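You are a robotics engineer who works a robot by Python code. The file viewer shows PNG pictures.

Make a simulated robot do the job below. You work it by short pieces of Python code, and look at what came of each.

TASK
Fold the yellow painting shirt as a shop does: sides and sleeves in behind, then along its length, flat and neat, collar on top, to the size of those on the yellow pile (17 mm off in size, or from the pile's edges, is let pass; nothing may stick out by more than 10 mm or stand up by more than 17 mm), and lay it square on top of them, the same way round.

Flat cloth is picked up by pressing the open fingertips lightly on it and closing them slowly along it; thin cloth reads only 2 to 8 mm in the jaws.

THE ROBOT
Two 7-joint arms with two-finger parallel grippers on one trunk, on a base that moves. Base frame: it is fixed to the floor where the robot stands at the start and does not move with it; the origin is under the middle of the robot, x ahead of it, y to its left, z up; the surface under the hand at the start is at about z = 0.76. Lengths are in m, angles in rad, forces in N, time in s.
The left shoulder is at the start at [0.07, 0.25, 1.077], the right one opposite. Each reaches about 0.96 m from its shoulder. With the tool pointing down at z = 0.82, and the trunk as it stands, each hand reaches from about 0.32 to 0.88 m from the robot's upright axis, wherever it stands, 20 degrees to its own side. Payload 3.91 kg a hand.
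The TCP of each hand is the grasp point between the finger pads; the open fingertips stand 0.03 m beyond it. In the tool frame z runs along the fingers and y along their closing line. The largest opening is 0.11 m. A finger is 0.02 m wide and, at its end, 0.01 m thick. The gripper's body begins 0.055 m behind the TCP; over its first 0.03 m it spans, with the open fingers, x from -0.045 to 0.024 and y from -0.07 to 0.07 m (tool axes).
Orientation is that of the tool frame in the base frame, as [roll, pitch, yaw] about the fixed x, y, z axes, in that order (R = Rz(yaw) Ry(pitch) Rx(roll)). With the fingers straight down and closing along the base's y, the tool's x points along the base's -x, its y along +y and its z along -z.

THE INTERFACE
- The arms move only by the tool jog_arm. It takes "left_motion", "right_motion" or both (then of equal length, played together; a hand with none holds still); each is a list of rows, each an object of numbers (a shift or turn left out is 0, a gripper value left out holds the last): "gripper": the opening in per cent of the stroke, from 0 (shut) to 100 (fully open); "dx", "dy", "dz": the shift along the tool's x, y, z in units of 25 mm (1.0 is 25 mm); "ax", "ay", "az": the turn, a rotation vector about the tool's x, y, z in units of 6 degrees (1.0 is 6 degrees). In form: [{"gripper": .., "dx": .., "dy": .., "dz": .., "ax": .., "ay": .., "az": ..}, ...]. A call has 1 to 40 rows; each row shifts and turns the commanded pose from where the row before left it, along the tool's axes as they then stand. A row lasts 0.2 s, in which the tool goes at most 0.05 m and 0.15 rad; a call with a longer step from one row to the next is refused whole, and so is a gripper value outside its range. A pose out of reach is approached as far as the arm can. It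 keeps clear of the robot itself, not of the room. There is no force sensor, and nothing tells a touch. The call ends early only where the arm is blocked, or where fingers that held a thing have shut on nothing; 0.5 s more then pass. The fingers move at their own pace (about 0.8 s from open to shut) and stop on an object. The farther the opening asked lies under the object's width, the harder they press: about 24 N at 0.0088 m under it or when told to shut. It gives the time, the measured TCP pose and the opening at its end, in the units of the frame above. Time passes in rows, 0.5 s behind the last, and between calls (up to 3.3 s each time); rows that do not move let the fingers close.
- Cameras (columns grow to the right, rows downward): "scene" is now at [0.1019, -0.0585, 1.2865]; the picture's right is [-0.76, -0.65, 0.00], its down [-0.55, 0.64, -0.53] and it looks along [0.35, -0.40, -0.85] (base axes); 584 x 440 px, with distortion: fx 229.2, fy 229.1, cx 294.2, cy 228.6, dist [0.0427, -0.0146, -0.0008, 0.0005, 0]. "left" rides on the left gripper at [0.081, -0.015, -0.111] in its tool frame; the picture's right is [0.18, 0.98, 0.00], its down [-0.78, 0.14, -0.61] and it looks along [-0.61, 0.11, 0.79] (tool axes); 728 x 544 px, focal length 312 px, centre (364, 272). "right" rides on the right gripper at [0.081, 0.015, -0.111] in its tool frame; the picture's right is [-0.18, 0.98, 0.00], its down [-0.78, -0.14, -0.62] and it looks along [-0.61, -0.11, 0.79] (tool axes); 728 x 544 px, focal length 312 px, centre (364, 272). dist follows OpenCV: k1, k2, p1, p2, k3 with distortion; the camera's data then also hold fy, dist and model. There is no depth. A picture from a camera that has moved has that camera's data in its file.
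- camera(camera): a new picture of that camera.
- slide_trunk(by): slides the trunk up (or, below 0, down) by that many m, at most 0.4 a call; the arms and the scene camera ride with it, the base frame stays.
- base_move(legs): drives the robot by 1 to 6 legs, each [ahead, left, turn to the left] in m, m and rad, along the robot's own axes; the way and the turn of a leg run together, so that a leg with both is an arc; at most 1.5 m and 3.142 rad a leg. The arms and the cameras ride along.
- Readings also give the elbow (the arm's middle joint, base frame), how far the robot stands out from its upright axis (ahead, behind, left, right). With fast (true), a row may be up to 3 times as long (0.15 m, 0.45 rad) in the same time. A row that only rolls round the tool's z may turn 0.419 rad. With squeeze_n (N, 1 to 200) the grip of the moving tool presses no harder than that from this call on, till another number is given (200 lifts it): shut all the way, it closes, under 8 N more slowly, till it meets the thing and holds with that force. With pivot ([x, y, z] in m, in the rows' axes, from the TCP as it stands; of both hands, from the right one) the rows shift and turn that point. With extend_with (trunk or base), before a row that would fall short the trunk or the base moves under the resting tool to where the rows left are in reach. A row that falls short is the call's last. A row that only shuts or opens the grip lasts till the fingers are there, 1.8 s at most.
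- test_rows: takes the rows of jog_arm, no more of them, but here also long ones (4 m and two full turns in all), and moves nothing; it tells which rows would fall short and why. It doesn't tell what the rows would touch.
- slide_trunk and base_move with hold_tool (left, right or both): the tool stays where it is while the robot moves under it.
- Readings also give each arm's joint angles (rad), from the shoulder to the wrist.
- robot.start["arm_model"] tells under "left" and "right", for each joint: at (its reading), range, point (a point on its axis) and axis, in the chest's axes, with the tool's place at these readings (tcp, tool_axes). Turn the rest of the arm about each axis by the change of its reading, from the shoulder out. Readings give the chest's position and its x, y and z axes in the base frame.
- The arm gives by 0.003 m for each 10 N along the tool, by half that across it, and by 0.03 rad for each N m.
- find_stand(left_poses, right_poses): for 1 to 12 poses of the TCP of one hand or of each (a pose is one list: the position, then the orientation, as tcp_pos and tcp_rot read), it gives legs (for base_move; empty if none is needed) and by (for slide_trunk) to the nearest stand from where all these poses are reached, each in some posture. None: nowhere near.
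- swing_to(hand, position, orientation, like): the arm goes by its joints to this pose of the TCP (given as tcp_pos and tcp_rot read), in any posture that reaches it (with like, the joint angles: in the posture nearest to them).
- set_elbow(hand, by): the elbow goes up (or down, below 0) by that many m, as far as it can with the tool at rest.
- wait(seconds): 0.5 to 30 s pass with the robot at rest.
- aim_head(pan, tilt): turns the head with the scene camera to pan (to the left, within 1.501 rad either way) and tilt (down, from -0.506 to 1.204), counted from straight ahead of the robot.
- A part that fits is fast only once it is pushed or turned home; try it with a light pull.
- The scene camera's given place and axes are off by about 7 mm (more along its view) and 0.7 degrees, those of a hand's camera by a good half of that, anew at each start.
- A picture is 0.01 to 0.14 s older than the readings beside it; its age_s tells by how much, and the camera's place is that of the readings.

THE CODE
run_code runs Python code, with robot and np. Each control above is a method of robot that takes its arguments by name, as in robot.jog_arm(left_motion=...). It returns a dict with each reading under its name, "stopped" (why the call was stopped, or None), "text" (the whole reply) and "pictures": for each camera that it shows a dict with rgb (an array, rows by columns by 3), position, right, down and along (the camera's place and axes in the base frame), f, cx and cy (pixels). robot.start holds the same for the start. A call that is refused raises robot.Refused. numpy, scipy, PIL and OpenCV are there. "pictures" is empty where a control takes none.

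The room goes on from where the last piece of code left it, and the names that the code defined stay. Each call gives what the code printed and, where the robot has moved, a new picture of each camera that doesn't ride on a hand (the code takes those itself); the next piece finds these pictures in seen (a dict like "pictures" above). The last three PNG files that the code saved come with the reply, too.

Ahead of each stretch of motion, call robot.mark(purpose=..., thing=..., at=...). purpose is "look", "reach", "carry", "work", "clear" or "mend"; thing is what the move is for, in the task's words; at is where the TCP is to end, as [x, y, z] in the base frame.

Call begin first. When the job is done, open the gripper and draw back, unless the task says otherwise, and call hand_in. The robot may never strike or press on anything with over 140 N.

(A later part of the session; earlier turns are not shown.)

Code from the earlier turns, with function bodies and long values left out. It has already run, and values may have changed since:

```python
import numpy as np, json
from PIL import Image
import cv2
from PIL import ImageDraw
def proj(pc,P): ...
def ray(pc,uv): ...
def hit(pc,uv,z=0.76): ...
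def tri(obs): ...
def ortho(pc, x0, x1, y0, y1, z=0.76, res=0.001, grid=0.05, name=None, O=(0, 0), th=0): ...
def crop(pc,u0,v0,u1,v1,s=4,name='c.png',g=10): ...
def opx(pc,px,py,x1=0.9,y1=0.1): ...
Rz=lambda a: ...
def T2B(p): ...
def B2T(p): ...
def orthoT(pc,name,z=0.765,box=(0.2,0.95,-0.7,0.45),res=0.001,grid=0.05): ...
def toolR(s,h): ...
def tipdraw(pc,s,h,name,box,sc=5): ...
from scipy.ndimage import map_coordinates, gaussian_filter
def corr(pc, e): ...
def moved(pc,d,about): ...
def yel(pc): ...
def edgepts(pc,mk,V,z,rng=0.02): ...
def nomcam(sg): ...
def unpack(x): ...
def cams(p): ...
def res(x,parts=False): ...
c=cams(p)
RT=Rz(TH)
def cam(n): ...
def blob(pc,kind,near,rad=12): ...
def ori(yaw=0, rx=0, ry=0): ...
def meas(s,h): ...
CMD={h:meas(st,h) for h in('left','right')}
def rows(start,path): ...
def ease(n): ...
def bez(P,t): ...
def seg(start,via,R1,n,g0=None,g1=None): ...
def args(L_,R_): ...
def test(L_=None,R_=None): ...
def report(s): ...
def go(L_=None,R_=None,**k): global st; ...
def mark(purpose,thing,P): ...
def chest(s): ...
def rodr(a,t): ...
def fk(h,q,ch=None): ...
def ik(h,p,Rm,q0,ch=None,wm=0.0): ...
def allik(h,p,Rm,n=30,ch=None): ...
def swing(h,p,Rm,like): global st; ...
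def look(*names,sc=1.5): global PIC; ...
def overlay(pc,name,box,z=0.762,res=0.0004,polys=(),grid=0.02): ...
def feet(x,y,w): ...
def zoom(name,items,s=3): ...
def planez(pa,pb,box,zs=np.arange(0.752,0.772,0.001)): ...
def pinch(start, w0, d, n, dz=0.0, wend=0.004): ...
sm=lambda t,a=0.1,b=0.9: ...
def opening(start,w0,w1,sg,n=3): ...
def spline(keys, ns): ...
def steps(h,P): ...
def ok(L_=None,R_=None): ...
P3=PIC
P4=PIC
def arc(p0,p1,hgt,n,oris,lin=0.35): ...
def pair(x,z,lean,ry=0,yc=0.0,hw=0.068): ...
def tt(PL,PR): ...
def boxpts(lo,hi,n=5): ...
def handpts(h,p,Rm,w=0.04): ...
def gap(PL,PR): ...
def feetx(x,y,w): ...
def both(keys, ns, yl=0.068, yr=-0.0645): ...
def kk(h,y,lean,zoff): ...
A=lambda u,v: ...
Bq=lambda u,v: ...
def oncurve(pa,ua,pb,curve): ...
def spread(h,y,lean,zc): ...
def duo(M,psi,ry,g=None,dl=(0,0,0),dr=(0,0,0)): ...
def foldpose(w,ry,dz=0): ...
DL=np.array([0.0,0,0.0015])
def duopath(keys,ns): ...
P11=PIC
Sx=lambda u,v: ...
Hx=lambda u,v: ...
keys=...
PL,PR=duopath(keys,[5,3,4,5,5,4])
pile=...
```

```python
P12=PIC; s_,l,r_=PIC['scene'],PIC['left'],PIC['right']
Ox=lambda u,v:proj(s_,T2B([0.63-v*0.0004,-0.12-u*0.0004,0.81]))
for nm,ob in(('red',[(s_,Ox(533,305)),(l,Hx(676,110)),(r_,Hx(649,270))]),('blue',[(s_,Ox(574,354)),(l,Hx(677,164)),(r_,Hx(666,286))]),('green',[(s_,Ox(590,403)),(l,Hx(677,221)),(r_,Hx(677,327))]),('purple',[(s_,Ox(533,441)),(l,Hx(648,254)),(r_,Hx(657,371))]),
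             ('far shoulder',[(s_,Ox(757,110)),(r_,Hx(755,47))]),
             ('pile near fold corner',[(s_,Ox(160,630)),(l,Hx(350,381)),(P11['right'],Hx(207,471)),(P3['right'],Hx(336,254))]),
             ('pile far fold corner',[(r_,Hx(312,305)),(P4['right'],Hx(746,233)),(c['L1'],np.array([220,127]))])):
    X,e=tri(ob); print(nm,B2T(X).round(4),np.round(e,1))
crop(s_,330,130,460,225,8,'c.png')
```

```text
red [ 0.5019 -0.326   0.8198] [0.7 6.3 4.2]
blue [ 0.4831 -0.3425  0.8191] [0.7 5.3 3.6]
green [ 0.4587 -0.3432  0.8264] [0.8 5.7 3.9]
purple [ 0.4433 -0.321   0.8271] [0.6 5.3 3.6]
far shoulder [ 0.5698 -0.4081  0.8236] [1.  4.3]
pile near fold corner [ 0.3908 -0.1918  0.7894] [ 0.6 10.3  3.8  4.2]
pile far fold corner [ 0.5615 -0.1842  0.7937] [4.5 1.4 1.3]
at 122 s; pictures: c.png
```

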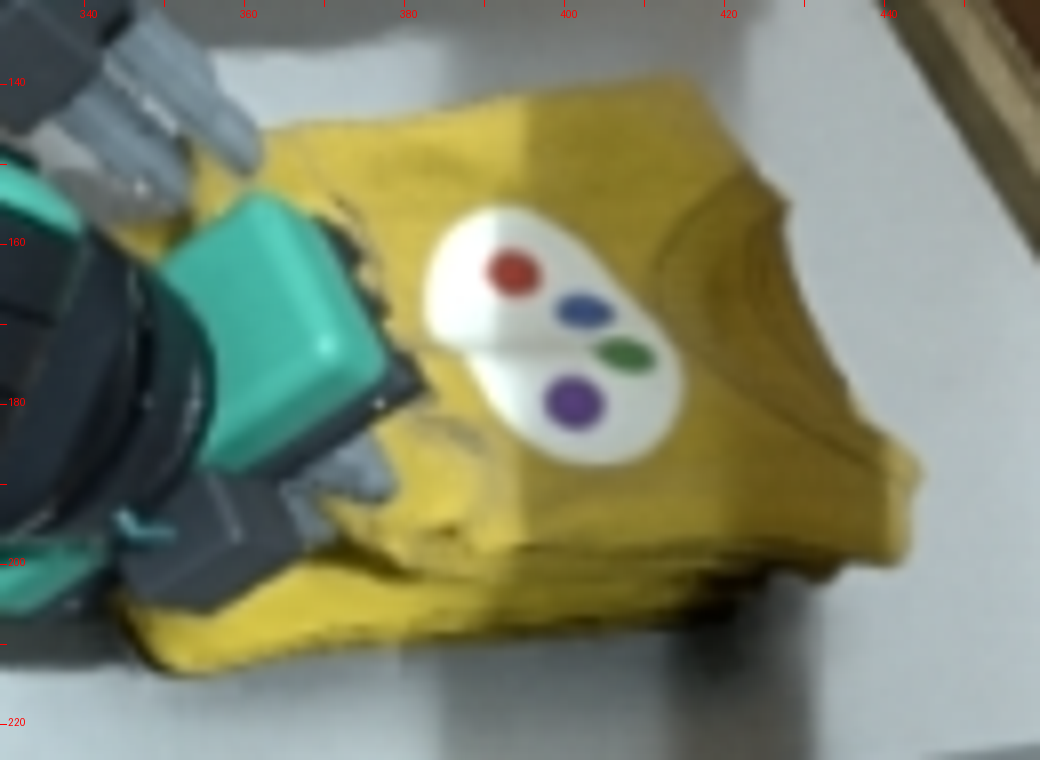

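```python
keys=[((0.475,-0.236,0.842),91.5,48,1),((0.4755,-0.214,0.825),91.5,48,1),((0.4755,-0.199,0.810),91.5,48,1)]
PL,PR=duopath(keys,[3,4])
if ok(PL,PR):
    mark('carry','lay the folded shirt on the yellow pile',PR); go(PL,PR); look('left','right')
    overlay(PIC['scene'],'a.png',(0.33,0.63,-0.46,-0.12),z=0.81,res=0.0004,polys=pile)
```

```text
[(np.float64(0.011), np.float64(0.0)), (np.float64(0.011), np.float64(0.0))] every row is in reach
left tip [ 0.4154 -0.2001  0.8136] err mm [-1.1  0.5  2.1] rot err deg [-0.08 -0.33 -0.2 ] grip 0.0077 elbow [0.48 0.3  1.06] q [1.553, 0.173, -1.878, 2.072, -2.494, 0.707, 2.468]
right tip [ 0.5381 -0.1967  0.8118] err mm [-0.4  0.7  1.8] rot err deg [-0.52  0.09 -0.14] grip 0.0077 elbow [ 0.46 -0.33  1.16] q [1.815, 0.232, -2.203, 1.656, 1.721, -1.852, -1.806]
t 123.4 stopped None chest [-0.1167, -0.1701, 1.0718]
at 124 s; pictures: scene, left.png, right.png, a.png
```

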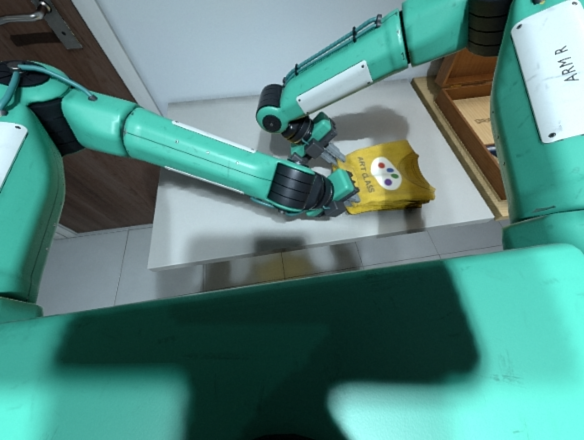

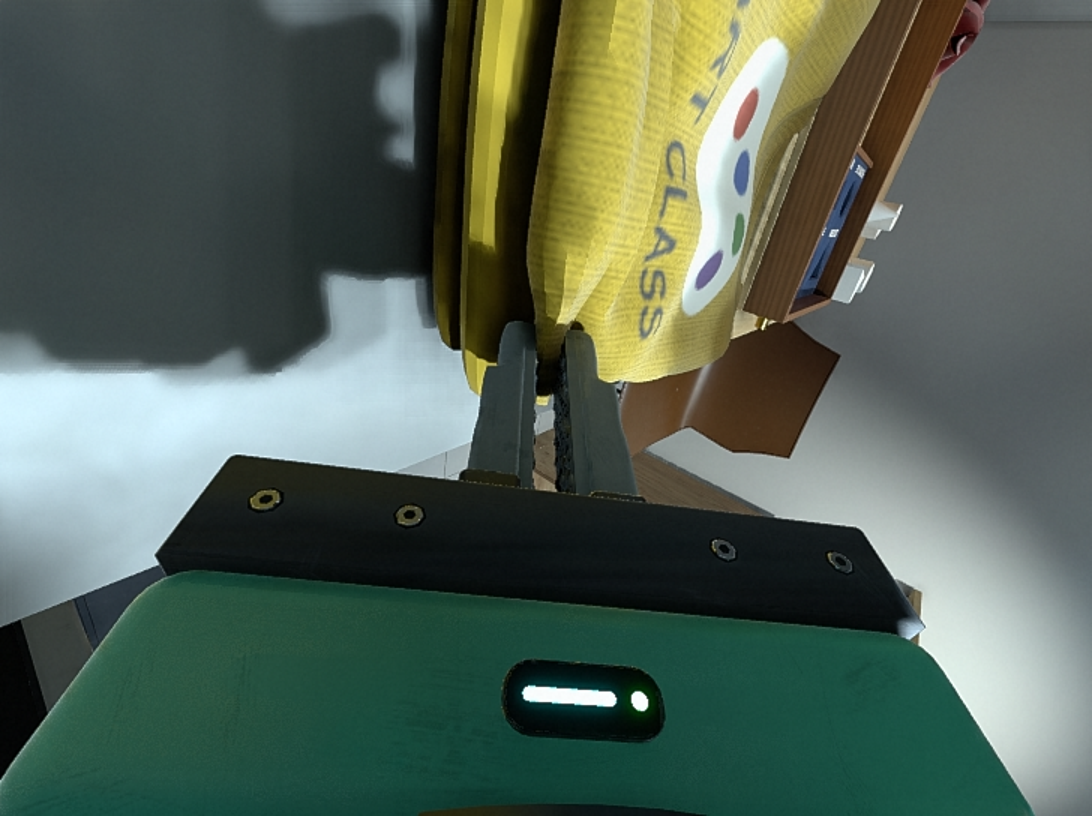

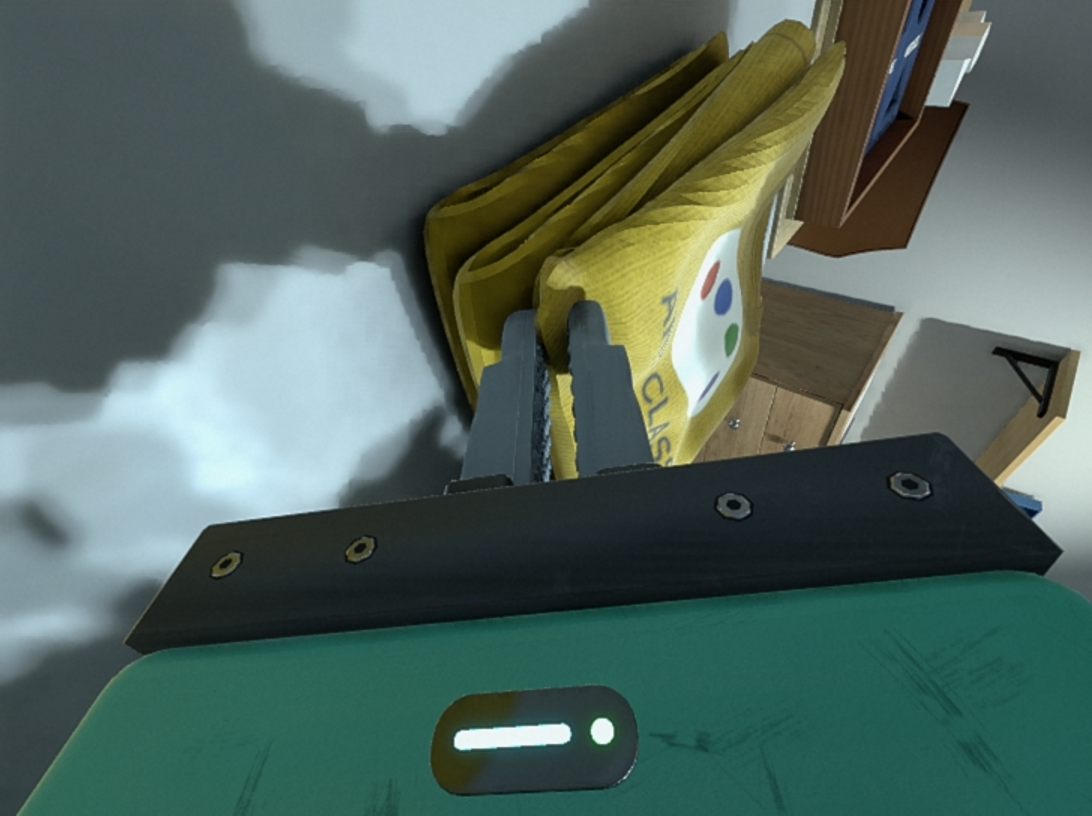

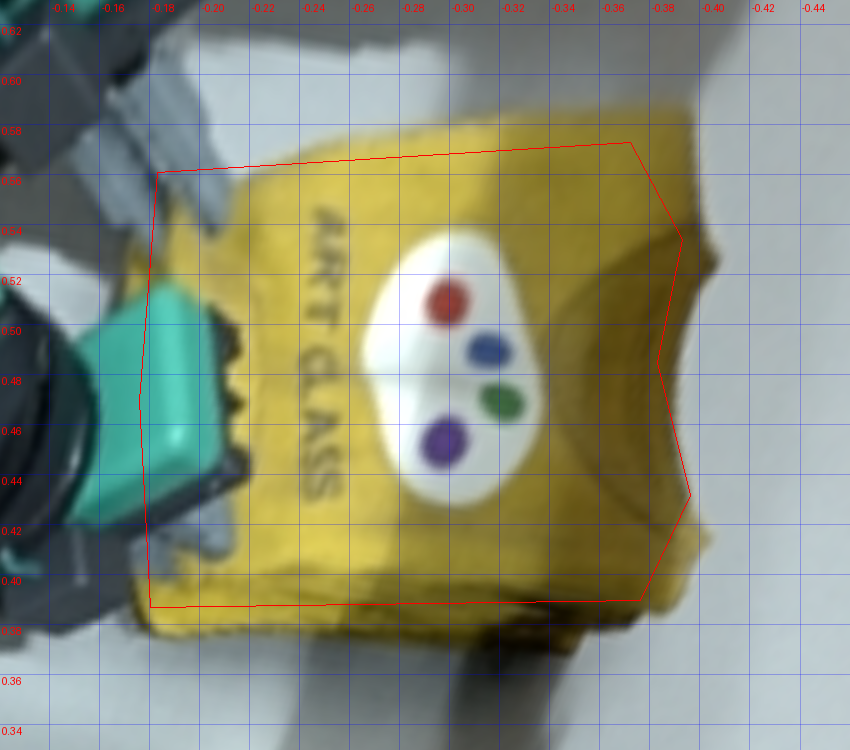

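```python
a=(CMD['left'][0]+[0,0.002,0.002],CMD['left'][1]); b=(CMD['right'][0]+[0,0.002,0.002],CMD['right'][1])
OL=opening(a,0.008,0.034,1); OR=opening(b,0.008,0.034,1)
M1=(OL[-1][0]-DL-[0.004,0,0]+OR[-1][0])/2; print(M1)
keys=[(M1,91.5,48,1),(M1+[0,0.02,0.0],91.5,45,1),(M1+[0,0.048,0.002],91.5,40,1),(M1+[0,0.085,0.035],91.5,30,1)]
PL,PR=duopath(keys,[4,4,4]); PL=OL+PL; PR=OR+PR
if ok(PL,PR):
    mark('clear','let go of the folded shirt',PR); go(PL,PR); look('left','right'); P13=PIC
    overlay(PIC['scene'],'a.png',(0.33,0.63,-0.46,-0.12),z=0.81,res=0.0004,polys=pile)
```

```text
[ 0.4757 -0.2057  0.8217]
[(np.float64(0.015), np.float64(0.052)), (np.float64(0.015), np.float64(0.052))] every row is in reach
left tip [ 0.4156 -0.1213  0.8583] err mm [-1.1  1.1  0.2] rot err deg [-0.13 -0.02 -0.12] grip 0.0336 elbow [0.45 0.31 1.2 ] q [1.923, 0.202, -1.948, 2.169, -1.941, 0.752, 2.26]
right tip [ 0.5379 -0.1189  0.8565] err mm [-0.8  0.1 -0.1] rot err deg [-0.01  0.12  0.01] grip 0.0339 elbow [ 0.45 -0.34  1.18] q [1.862, 0.262, -2.007, 1.662, 1.845, -1.751, -1.847]
t 131.0 stopped None chest [-0.1161, -0.1702, 1.0714]
at 131 s; pictures: scene, left.png, right.png, a.png
```

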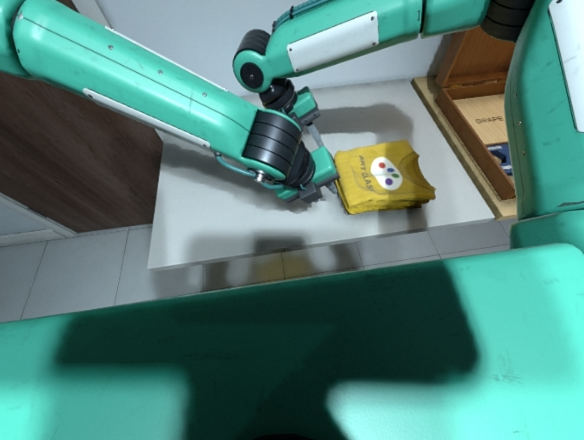

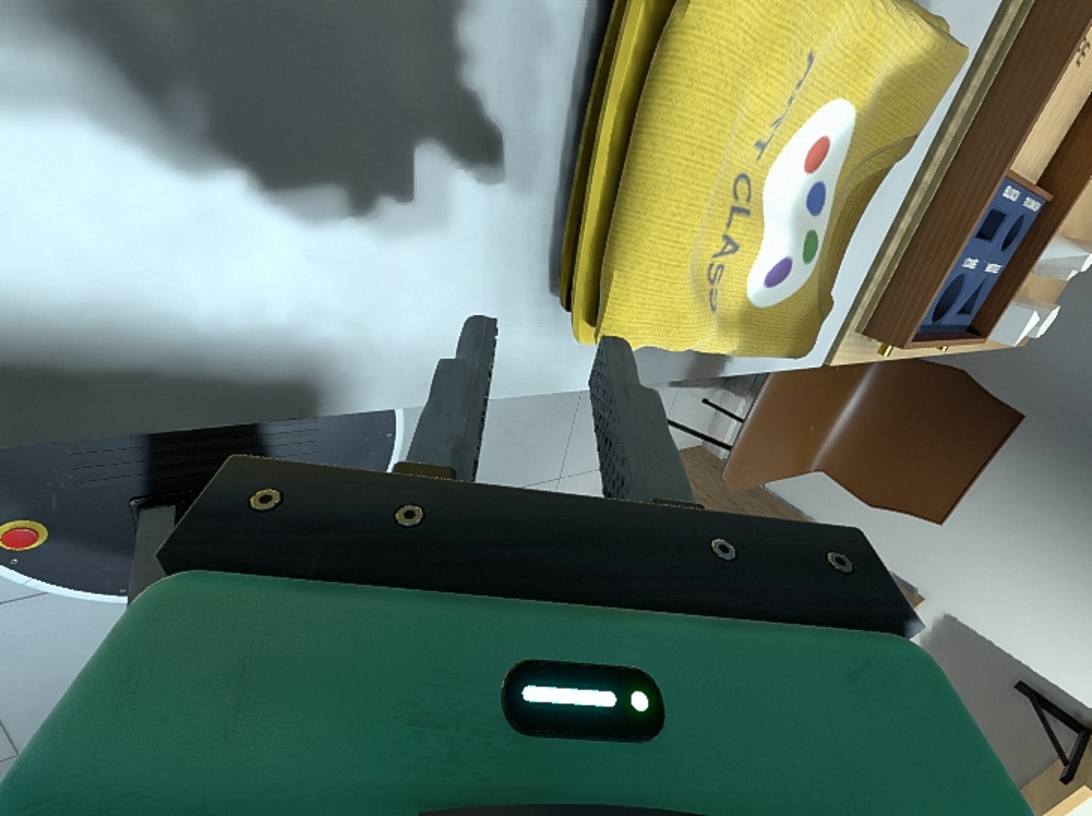

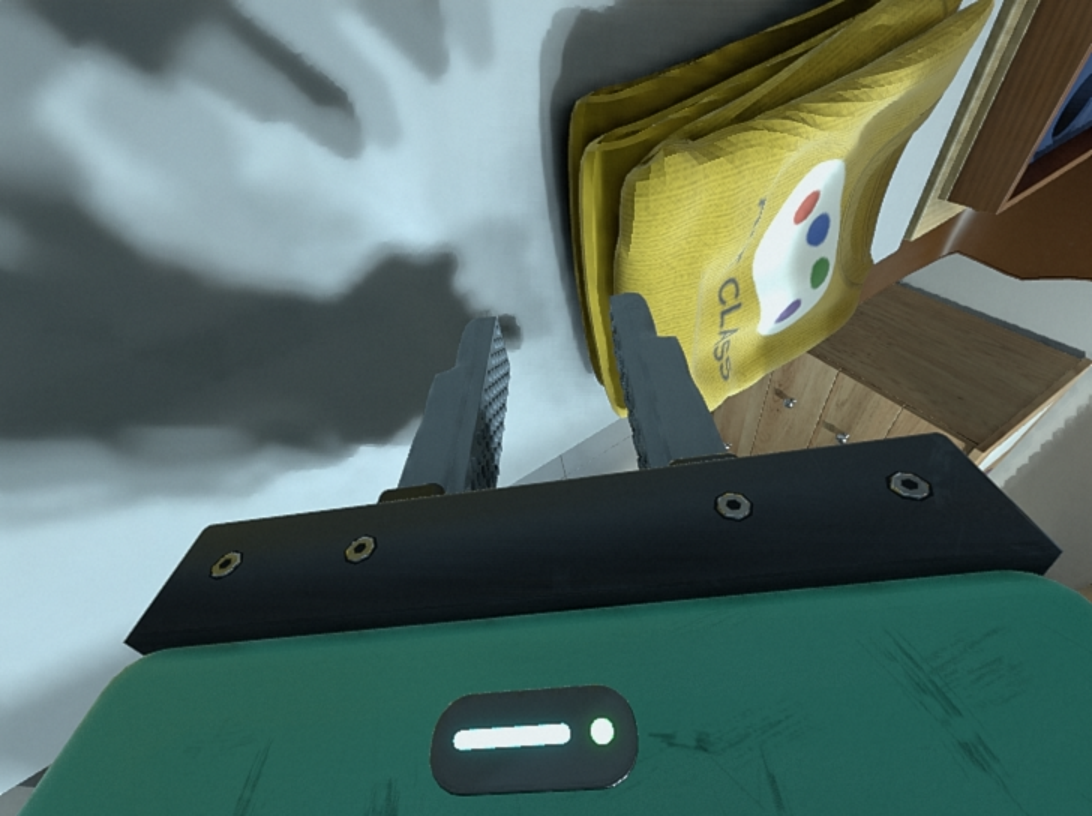

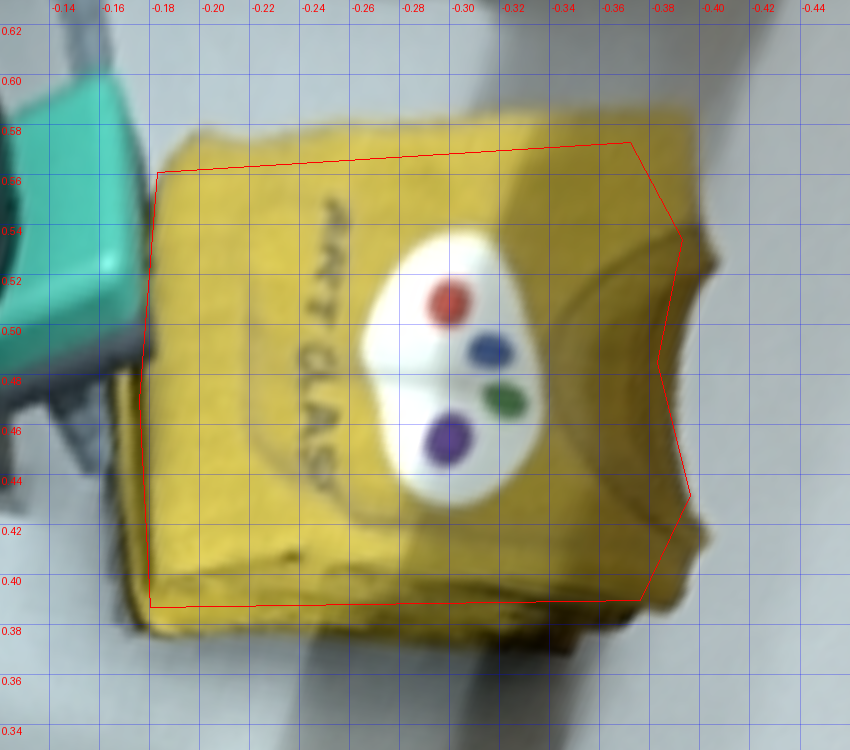

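```python
def shiftcam(pc,d): q=dict(pc); q['position']=pc['position']+RT@np.array(d); return q
def dots(pc,z=0.815):
    a=pc['rgb'].astype(float); out={}
    hsv=cv2.cvtColor(pc['rgb'],cv2.COLOR_RGB2HSV).astype(float); H,S_=hsv[...,0]*2,hsv[...,1]/255
    reg=np.zeros(H.shape,np.uint8); uv=proj(pc,T2B([[0.42,-0.265,z],[0.54,-0.265,z],[0.54,-0.35,z],[0.42,-0.35,z]]))
    if np.isnan(uv).any(): return out
    cv2.fillPoly(reg,[uv.astype(np.int32)],1); reg=cv2.dilate(reg,np.ones((9,9)))
    for k,(h0,dh) in dict(red=(5,17),blue=(218,14),green=(125,35),purple=(262,20)).items():
        m=((np.abs((H-h0+180)%360-180)<dh)&(S_>0.22)&(reg>0)).astype(np.uint8)
        n,lab,stt,cen=cv2.connectedComponentsWithStats(m)
        if n>1:
            i=1+stt[1:,4].argmax()
            if stt[i,4]>8: out[k]=cen[i]
    return out
def dot3(P,dl=(-0.004,0,-0.0015),z=0.815):
    cs=[P['scene'],shiftcam(P['left'],dl),P['right']]; D=[dots(c_,z) for c_ in cs]
    for k in('red','blue','green','purple'):
        ob=[(c_,d[k]) for c_,d in zip(cs,D) if k in d]
        if len(ob)>1: X,e=tri(ob); print(k,B2T(X).round(4),np.round(e,1))
print('pile before'); dot3(P11,z=0.795)
print('now'); dot3(P13)
zoom('a.png',[('left',(360,0,660,260))],4); zoom('b.png',[('right',(360,0,680,290))],4); crop(P13['scene'],325,130,445,225,9,'c.png')
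```

```text
pile before
red [ 0.5116 -0.2877  0.7924] [0.6 8.3 3.8]
blue [ 0.4951 -0.3052  0.7936] [0.4 0.4 1.3]
green [ 0.4703 -0.3055  0.793 ] [0.5 0.2 1.4]
purple [ 0.4526 -0.2844  0.7915] [0.5 0.3 1.3]
now
red [ 0.501  -0.293   0.8182] [0.4 2.6 3.9]
blue [ 0.4823 -0.3085  0.8185] [0.6 2.  3.8]
green [ 0.4579 -0.3102  0.8251] [0.6 2.  3.7]
purple [ 0.4427 -0.2901  0.8254] [0.2 1.4 1.1]
at 131 s; pictures: a.png, b.png, c.png
```

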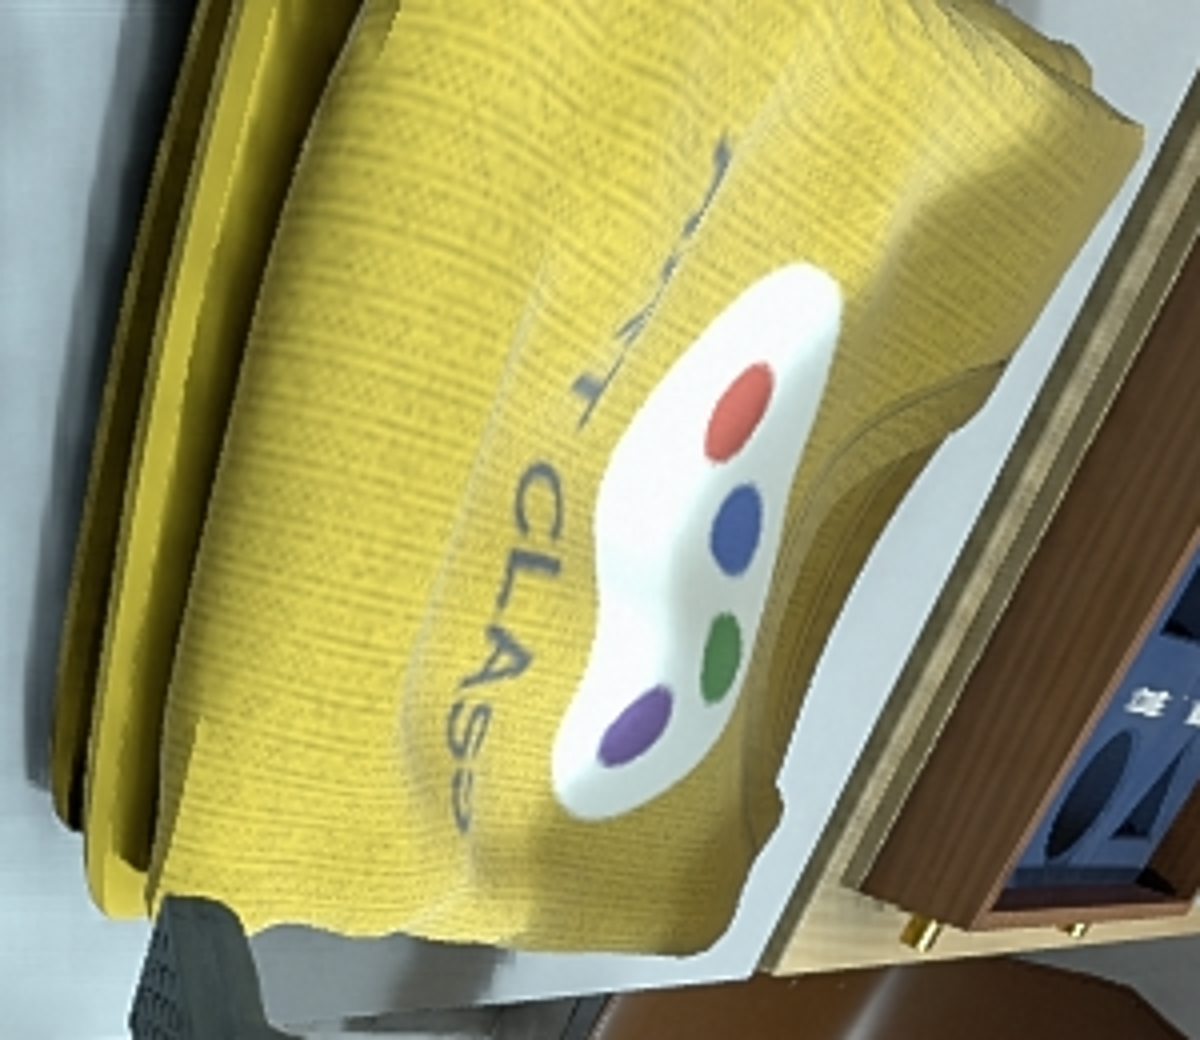

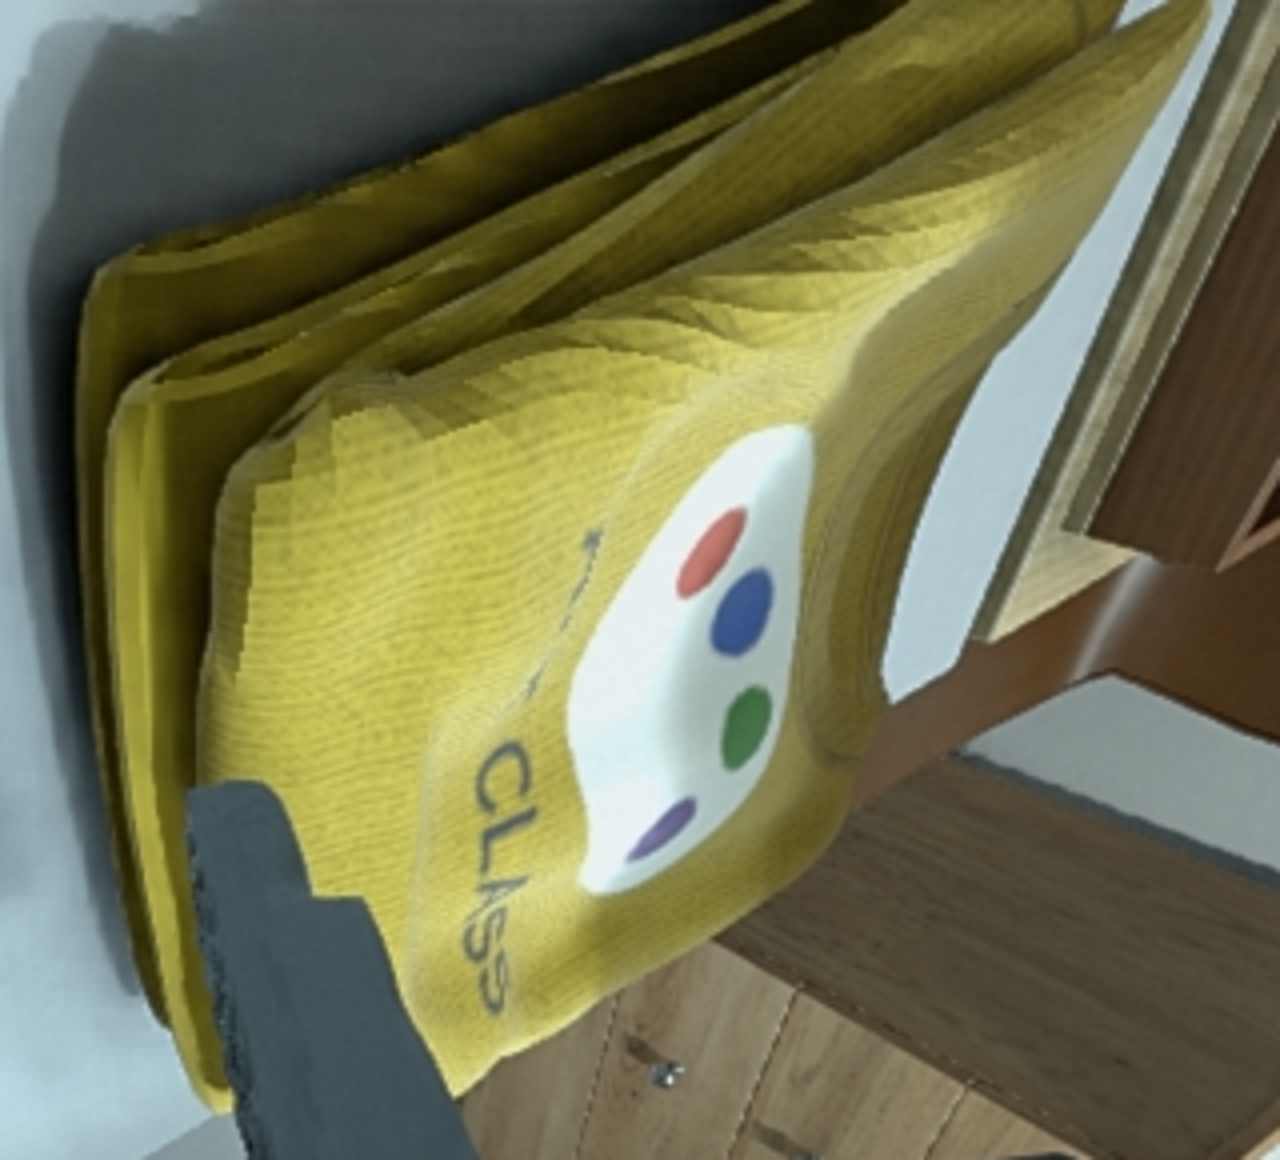

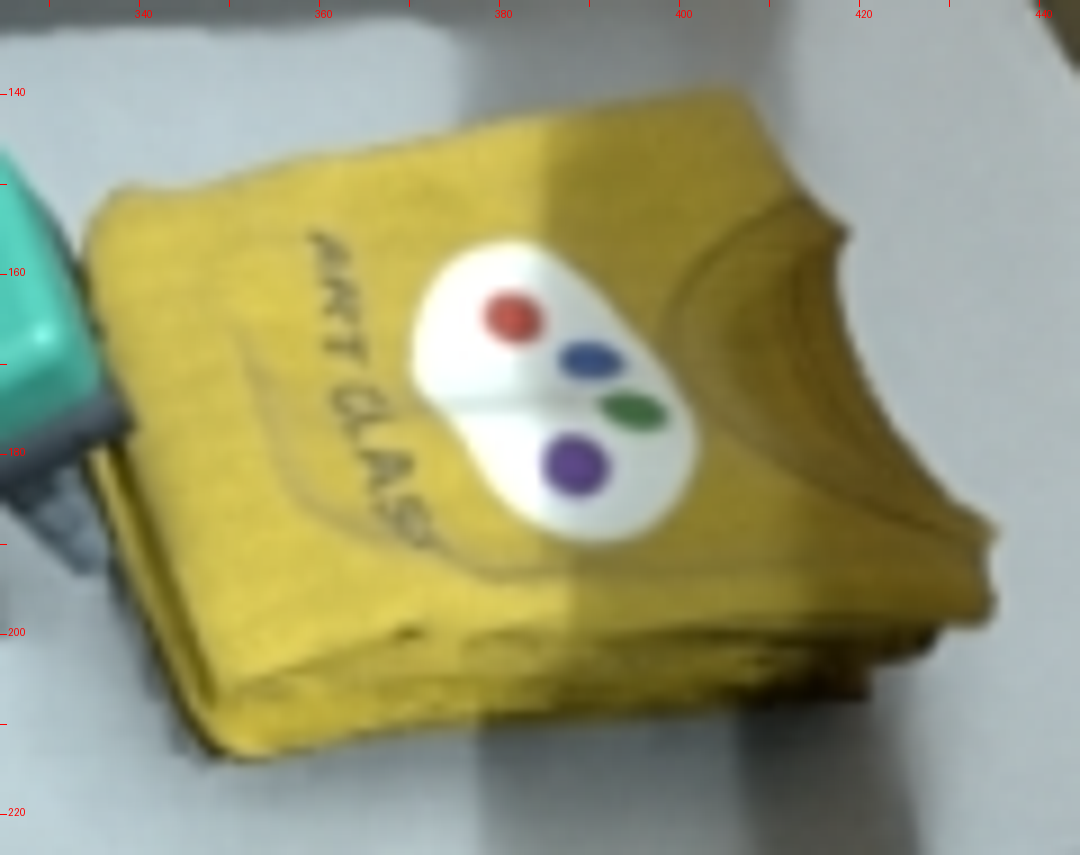

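```python
from scipy.ndimage import uniform_filter, median_filter
import matplotlib; matplotlib.use('Agg')
import matplotlib.pyplot as plt
def sweep(pa,pb,box=(0.37,0.59,-0.42,-0.16),zs=np.arange(0.792,0.842,0.0007),res=0.0005,win=25):
    S_=[]
    for z in zs:
        o=[]
        for pc in(pa,pb):
            a=np.log(orthoT(pc,None,z=z,box=box,res=res,grid=0).astype(np.float32)[...,:2].mean(-1)+10); a=gaussian_filter(a,0.8)-gaussian_filter(a,4); o.append(a)
        a,b=o; S_.append(uniform_filter(a*b,win)/np.sqrt(uniform_filter(a*a,win)*uniform_filter(b*b,win)+1e-10))
    S_=np.array(S_); return zs[S_.argmax(0)],S_.max(0)
def showh(Z,Q,name,box=(0.37,0.59,-0.42,-0.16),th=0.45):
    plt.figure(figsize=(11,8)); plt.imshow(np.where(Q>th,Z*1000-795,np.nan),extent=(box[3],box[2],box[0],box[1]),cmap='turbo',vmin=5,vmax=42); plt.colorbar()
    Pp=np.array(pile[0][0]+pile[0][0][:1]); plt.plot(Pp[:,1],Pp[:,0],'k'); plt.savefig(name,dpi=90); plt.close()
    print(np.percentile(Z[Q>th]*1000-795,[5,25,50,75,95]),(Q>th).mean())
best=None
for dy in(-0.003,-0.002,-0.001,0,0.001,0.002,0.003):
    Z,Q=sweep(shiftcam(P13['left'],(-0.004,dy,-0.0015)),P13['right'],res=0.0008,win=15,zs=np.arange(0.792,0.842,0.001)); print(dy,Q.mean().round(3))
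    if best is None or Q.mean()>best[0]: best=(Q.mean(),dy)
Z,Q=sweep(shiftcam(P13['left'],(-0.004,best[1],-0.0015)),P13['right']); showh(Z,Q,'h.png')
```

```text
Traceback (most recent call last):
  File "code56", line 3, in <module>
    import matplotlib; matplotlib.use('Agg')
    ^^^^^^^^^^^^^^^^^
ModuleNotFoundError: No module named 'matplotlib'
at 131 s; pictures: none, as the robot has not moved
```

```python
HB=(0.37,0.59,-0.42,-0.16)
def sweep(pa,pb,box=HB,zs=np.arange(0.792,0.842,0.0007),res=0.0005,win=25):
    S_=[]
    for z in zs:
        o=[]
        for pc in(pa,pb):
            a=np.log(orthoT(pc,None,z=z,box=box,res=res,grid=0).astype(np.float32)[...,:2].mean(-1)+10); a=gaussian_filter(a,0.8)-gaussian_filter(a,4); o.append(a)
        a,b=o; S_.append(uniform_filter(a*b,win)/np.sqrt(np.abs(uniform_filter(a*a,win)*uniform_filter(b*b,win))+1e-10))
    S_=np.array(S_); return zs[S_.argmax(0)],S_.max(0)
def showh(Z,Q,name,box=HB,th=0.45):
    Hh=Z*1000-795; im=cv2.applyColorMap(np.clip((Hh-5)/37*255,0,255).astype(np.uint8),cv2.COLORMAP_TURBO)[...,::-1].copy(); im[Q<th]=255
    I=Image.fromarray(im).resize((im.shape[1]*2,im.shape[0]*2),Image.NEAREST); D=ImageDraw.Draw(I); k=I.width/(box[3]-box[2])
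    px=lambda x,y:((box[3]-y)*k,(box[1]-x)*k)
    D.line([px(*p_) for p_ in pile[0][0]+pile[0][0][:1]],fill='black')
    for x in np.arange(0.39,0.58,0.015):
        for y in np.arange(-0.40,-0.17,0.015):
            u,v=px(x,y); j,i=int(u/2),int(v/2); w=Hh[i-8:i+8,j-8:j+8][Q[i-8:i+8,j-8:j+8]>th]
            if w.size>100: D.text((u-6,v-5),f'{np.median(w):.0f}',fill='black')
    for x in np.arange(0.38,0.59,0.02): D.text((0,px(x,0)[1]-5),f'{x:.2f}',fill='red')
    for y in np.arange(-0.40,-0.16,0.02): D.text((px(0,y)[0]-12,0),f'{y:.2f}',fill='red')
    I.save(name); print(np.percentile(Hh[Q>th],[5,25,50,75,95]),(Q>th).mean())
best=None
for dy in(-0.003,-0.002,-0.001,0,0.001,0.002,0.003):
    Z,Q=sweep(shiftcam(P13['left'],(-0.004,dy,-0.0015)),P13['right'],res=0.0008,win=15,zs=np.arange(0.792,0.842,0.001)); print(dy,Q.mean().round(3))
    if best is None or Q.mean()>best[0]: best=(Q.mean(),dy)
Z,Q=sweep(shiftcam(P13['left'],(-0.004,best[1],-0.0015)),P13['right']); showh(Z,Q,'h.png')
```

```text
-0.003 0.474
-0.002 0.486
-0.001 0.483
0 0.481
0.001 0.494
0.002 0.512
0.003 0.528
[-0.2 13.8 26.4 34.8 43.9] 0.42767045454545455
at 131 s; pictures: h.png
```

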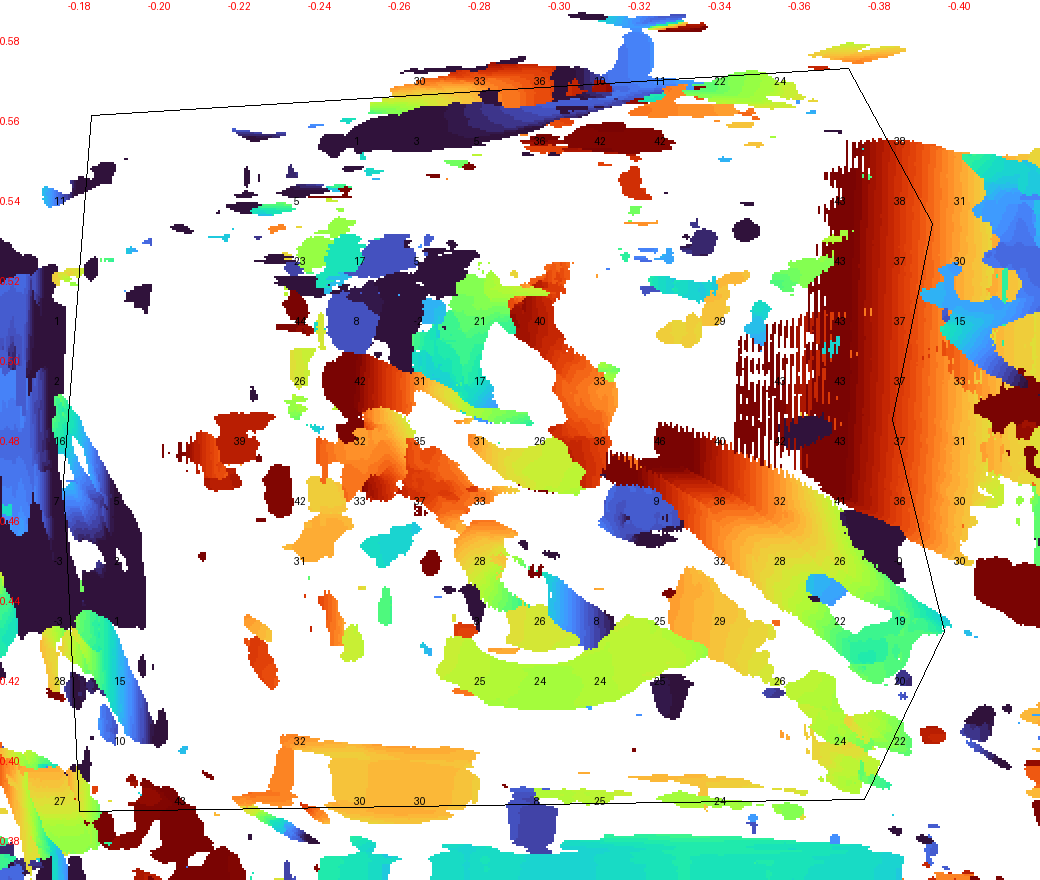

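```python
PL=seg(CMD['left'],[(0.42,-0.02,0.90),(0.42,0.12,0.93),(0.43,0.20,0.95)],ori(150),12,g1=0.11)
PR=seg(CMD['right'],[(0.55,-0.15,0.92),(0.52,-0.26,0.915),(0.485,-0.275,0.91)],ori(180),12,g1=0.11)
print(gap(PL,PR))
if ok(PL,PR):
    mark('clear','draw back from the yellow pile',PR); go(PL,PR); look(); P14=PIC
    PR=seg(CMD['right'],[(0.52,-0.29,0.912)],ori(180),3)
    mark('look','flatness of the folded shirt',PR); go(None,PR); look('right'); P15=PIC
    Z,Q=sweep(P14['right'],P15['right'],win=21); showh(Z,Q,'h.png',th=0.5)
    dot3({'scene':P15['scene'],'left':P14['right'],'right':P15['right']},dl=(0,0,0))
```

```text
0.004
[(np.float64(0.037), np.float64(0.086)), (np.float64(0.024), np.float64(0.058))] every row is in reach
left tip [0.4291 0.201  0.9496] err mm [-0.9  1.  -0.4] rot err deg [-0.14 -0.05 -0.12] grip 0.1099 elbow [0.3  0.55 1.24] q [2.248, 0.864, -2.026, 2.267, -1.19, 1.37, 0.752]
right tip [ 0.4844 -0.2746  0.9101] err mm [-0.6  0.4  0.1] rot err deg [ 0.09  0.11 -0.04] grip 0.1095 elbow [ 0.27 -0.58  1.16] q [2.0, 1.031, -1.909, 2.117, 1.773, -1.489, -2.114]
t 133.9 stopped None chest [-0.1172, -0.1695, 1.0712]
left tip [0.4288 0.2003 0.9494] err mm [-1.2  0.3 -0.6] rot err deg [-0.14 -0.05 -0.12] grip 0.1099 elbow [0.3  0.55 1.24] q [2.248, 0.862, -2.025, 2.269, -1.19, 1.37, 0.756]
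right tip [ 0.5192 -0.2903  0.9126] err mm [-0.8 -0.3  0.6] rot err deg [ 0.03  0.17 -0.04] grip 0.1095 elbow [ 0.28 -0.58  1.16] q [1.976, 1.012, -1.897, 2.004, 1.772, -1.504, -2.204]
t 134.9 stopped None chest [-0.117, -0.1699, 1.0712]
[ 9.6 21.5 26.4 30.6 39. ] 0.6163243006993007
red [ 0.5017 -0.2913  0.8191] [1.1 1.8 2. ]
blue [ 0.4829 -0.3074  0.8192] [1.  1.6 1.7]
green [ 0.4587 -0.3079  0.8265] [1.5 2.1 2.4]
purple [ 0.4429 -0.2861  0.8265] [1.3 1.8 2. ]
at 135 s; pictures: scene, right.png, h.png
```

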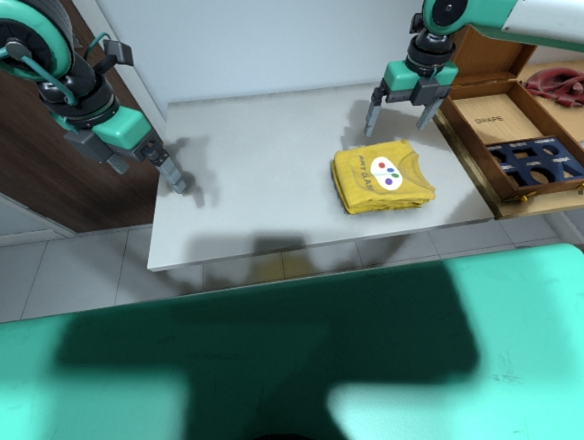

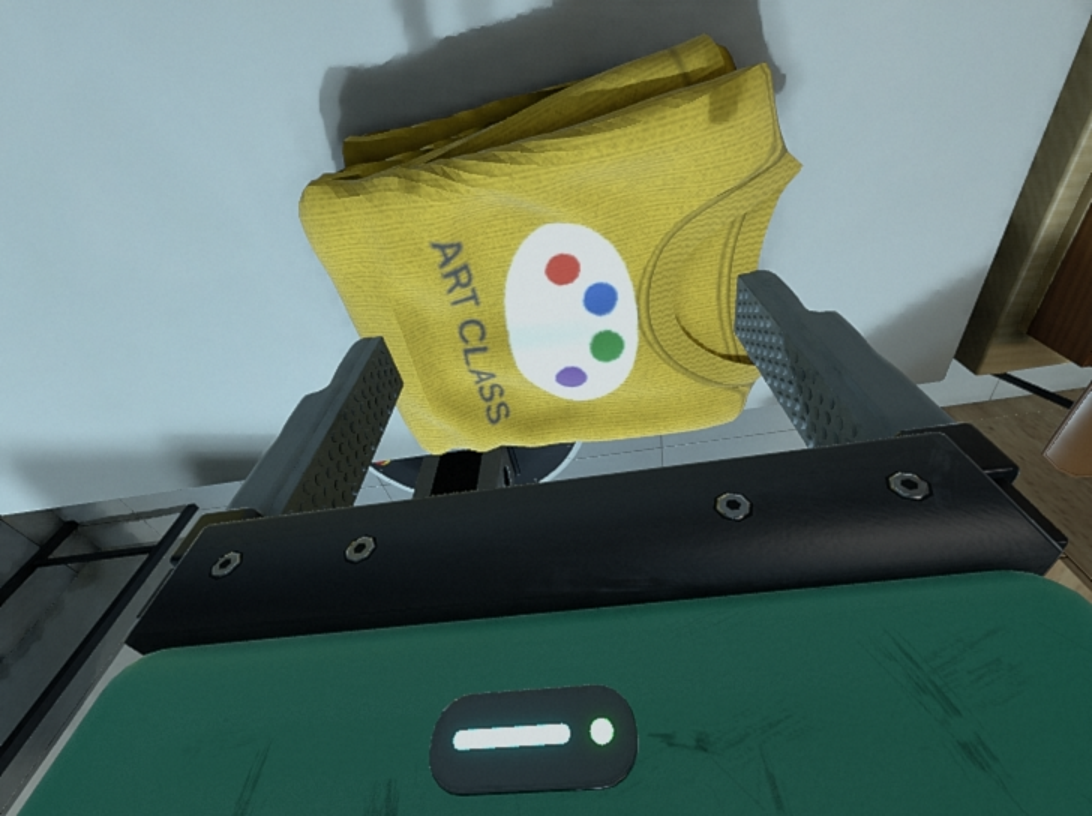

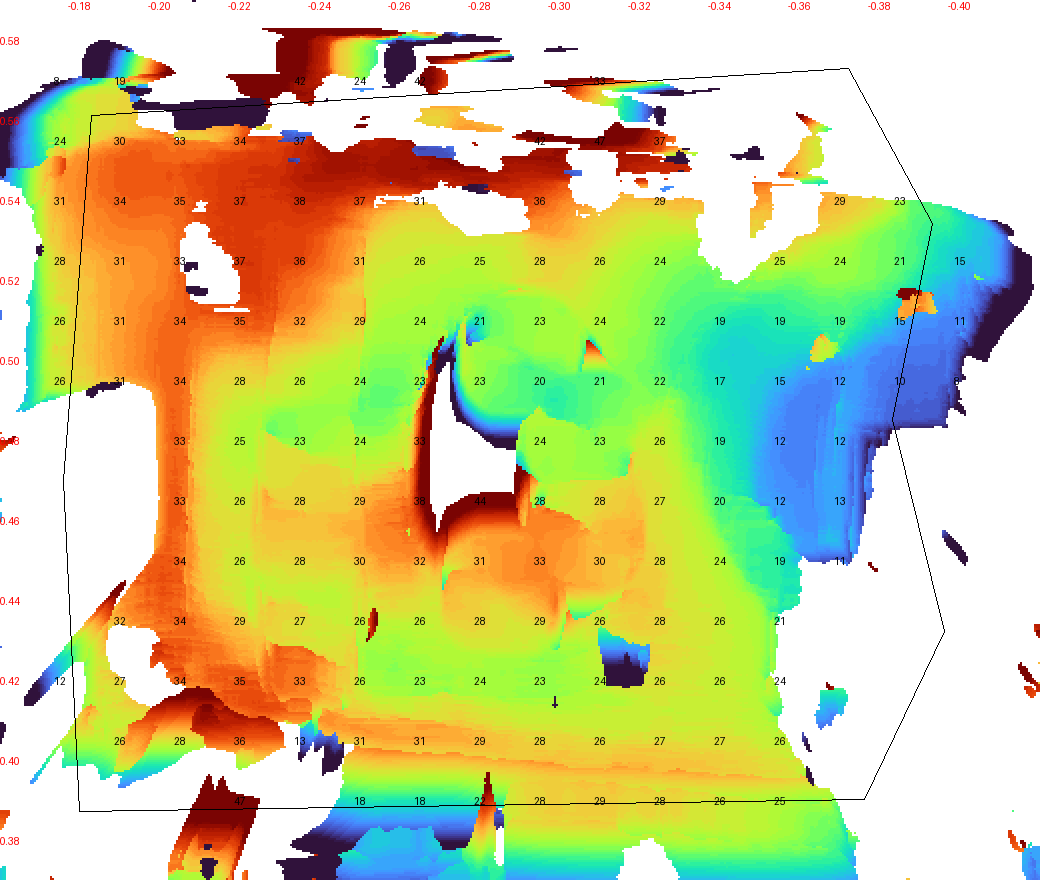

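```python
crop(P14['right'],170,0,560,330,3,'a.png'); crop(P15['right'],170,0,560,330,3,'b.png'); crop(P15['scene'],322,130,445,225,9,'c.png')
```

```text
at 135 s; pictures: a.png, b.png, c.png
```

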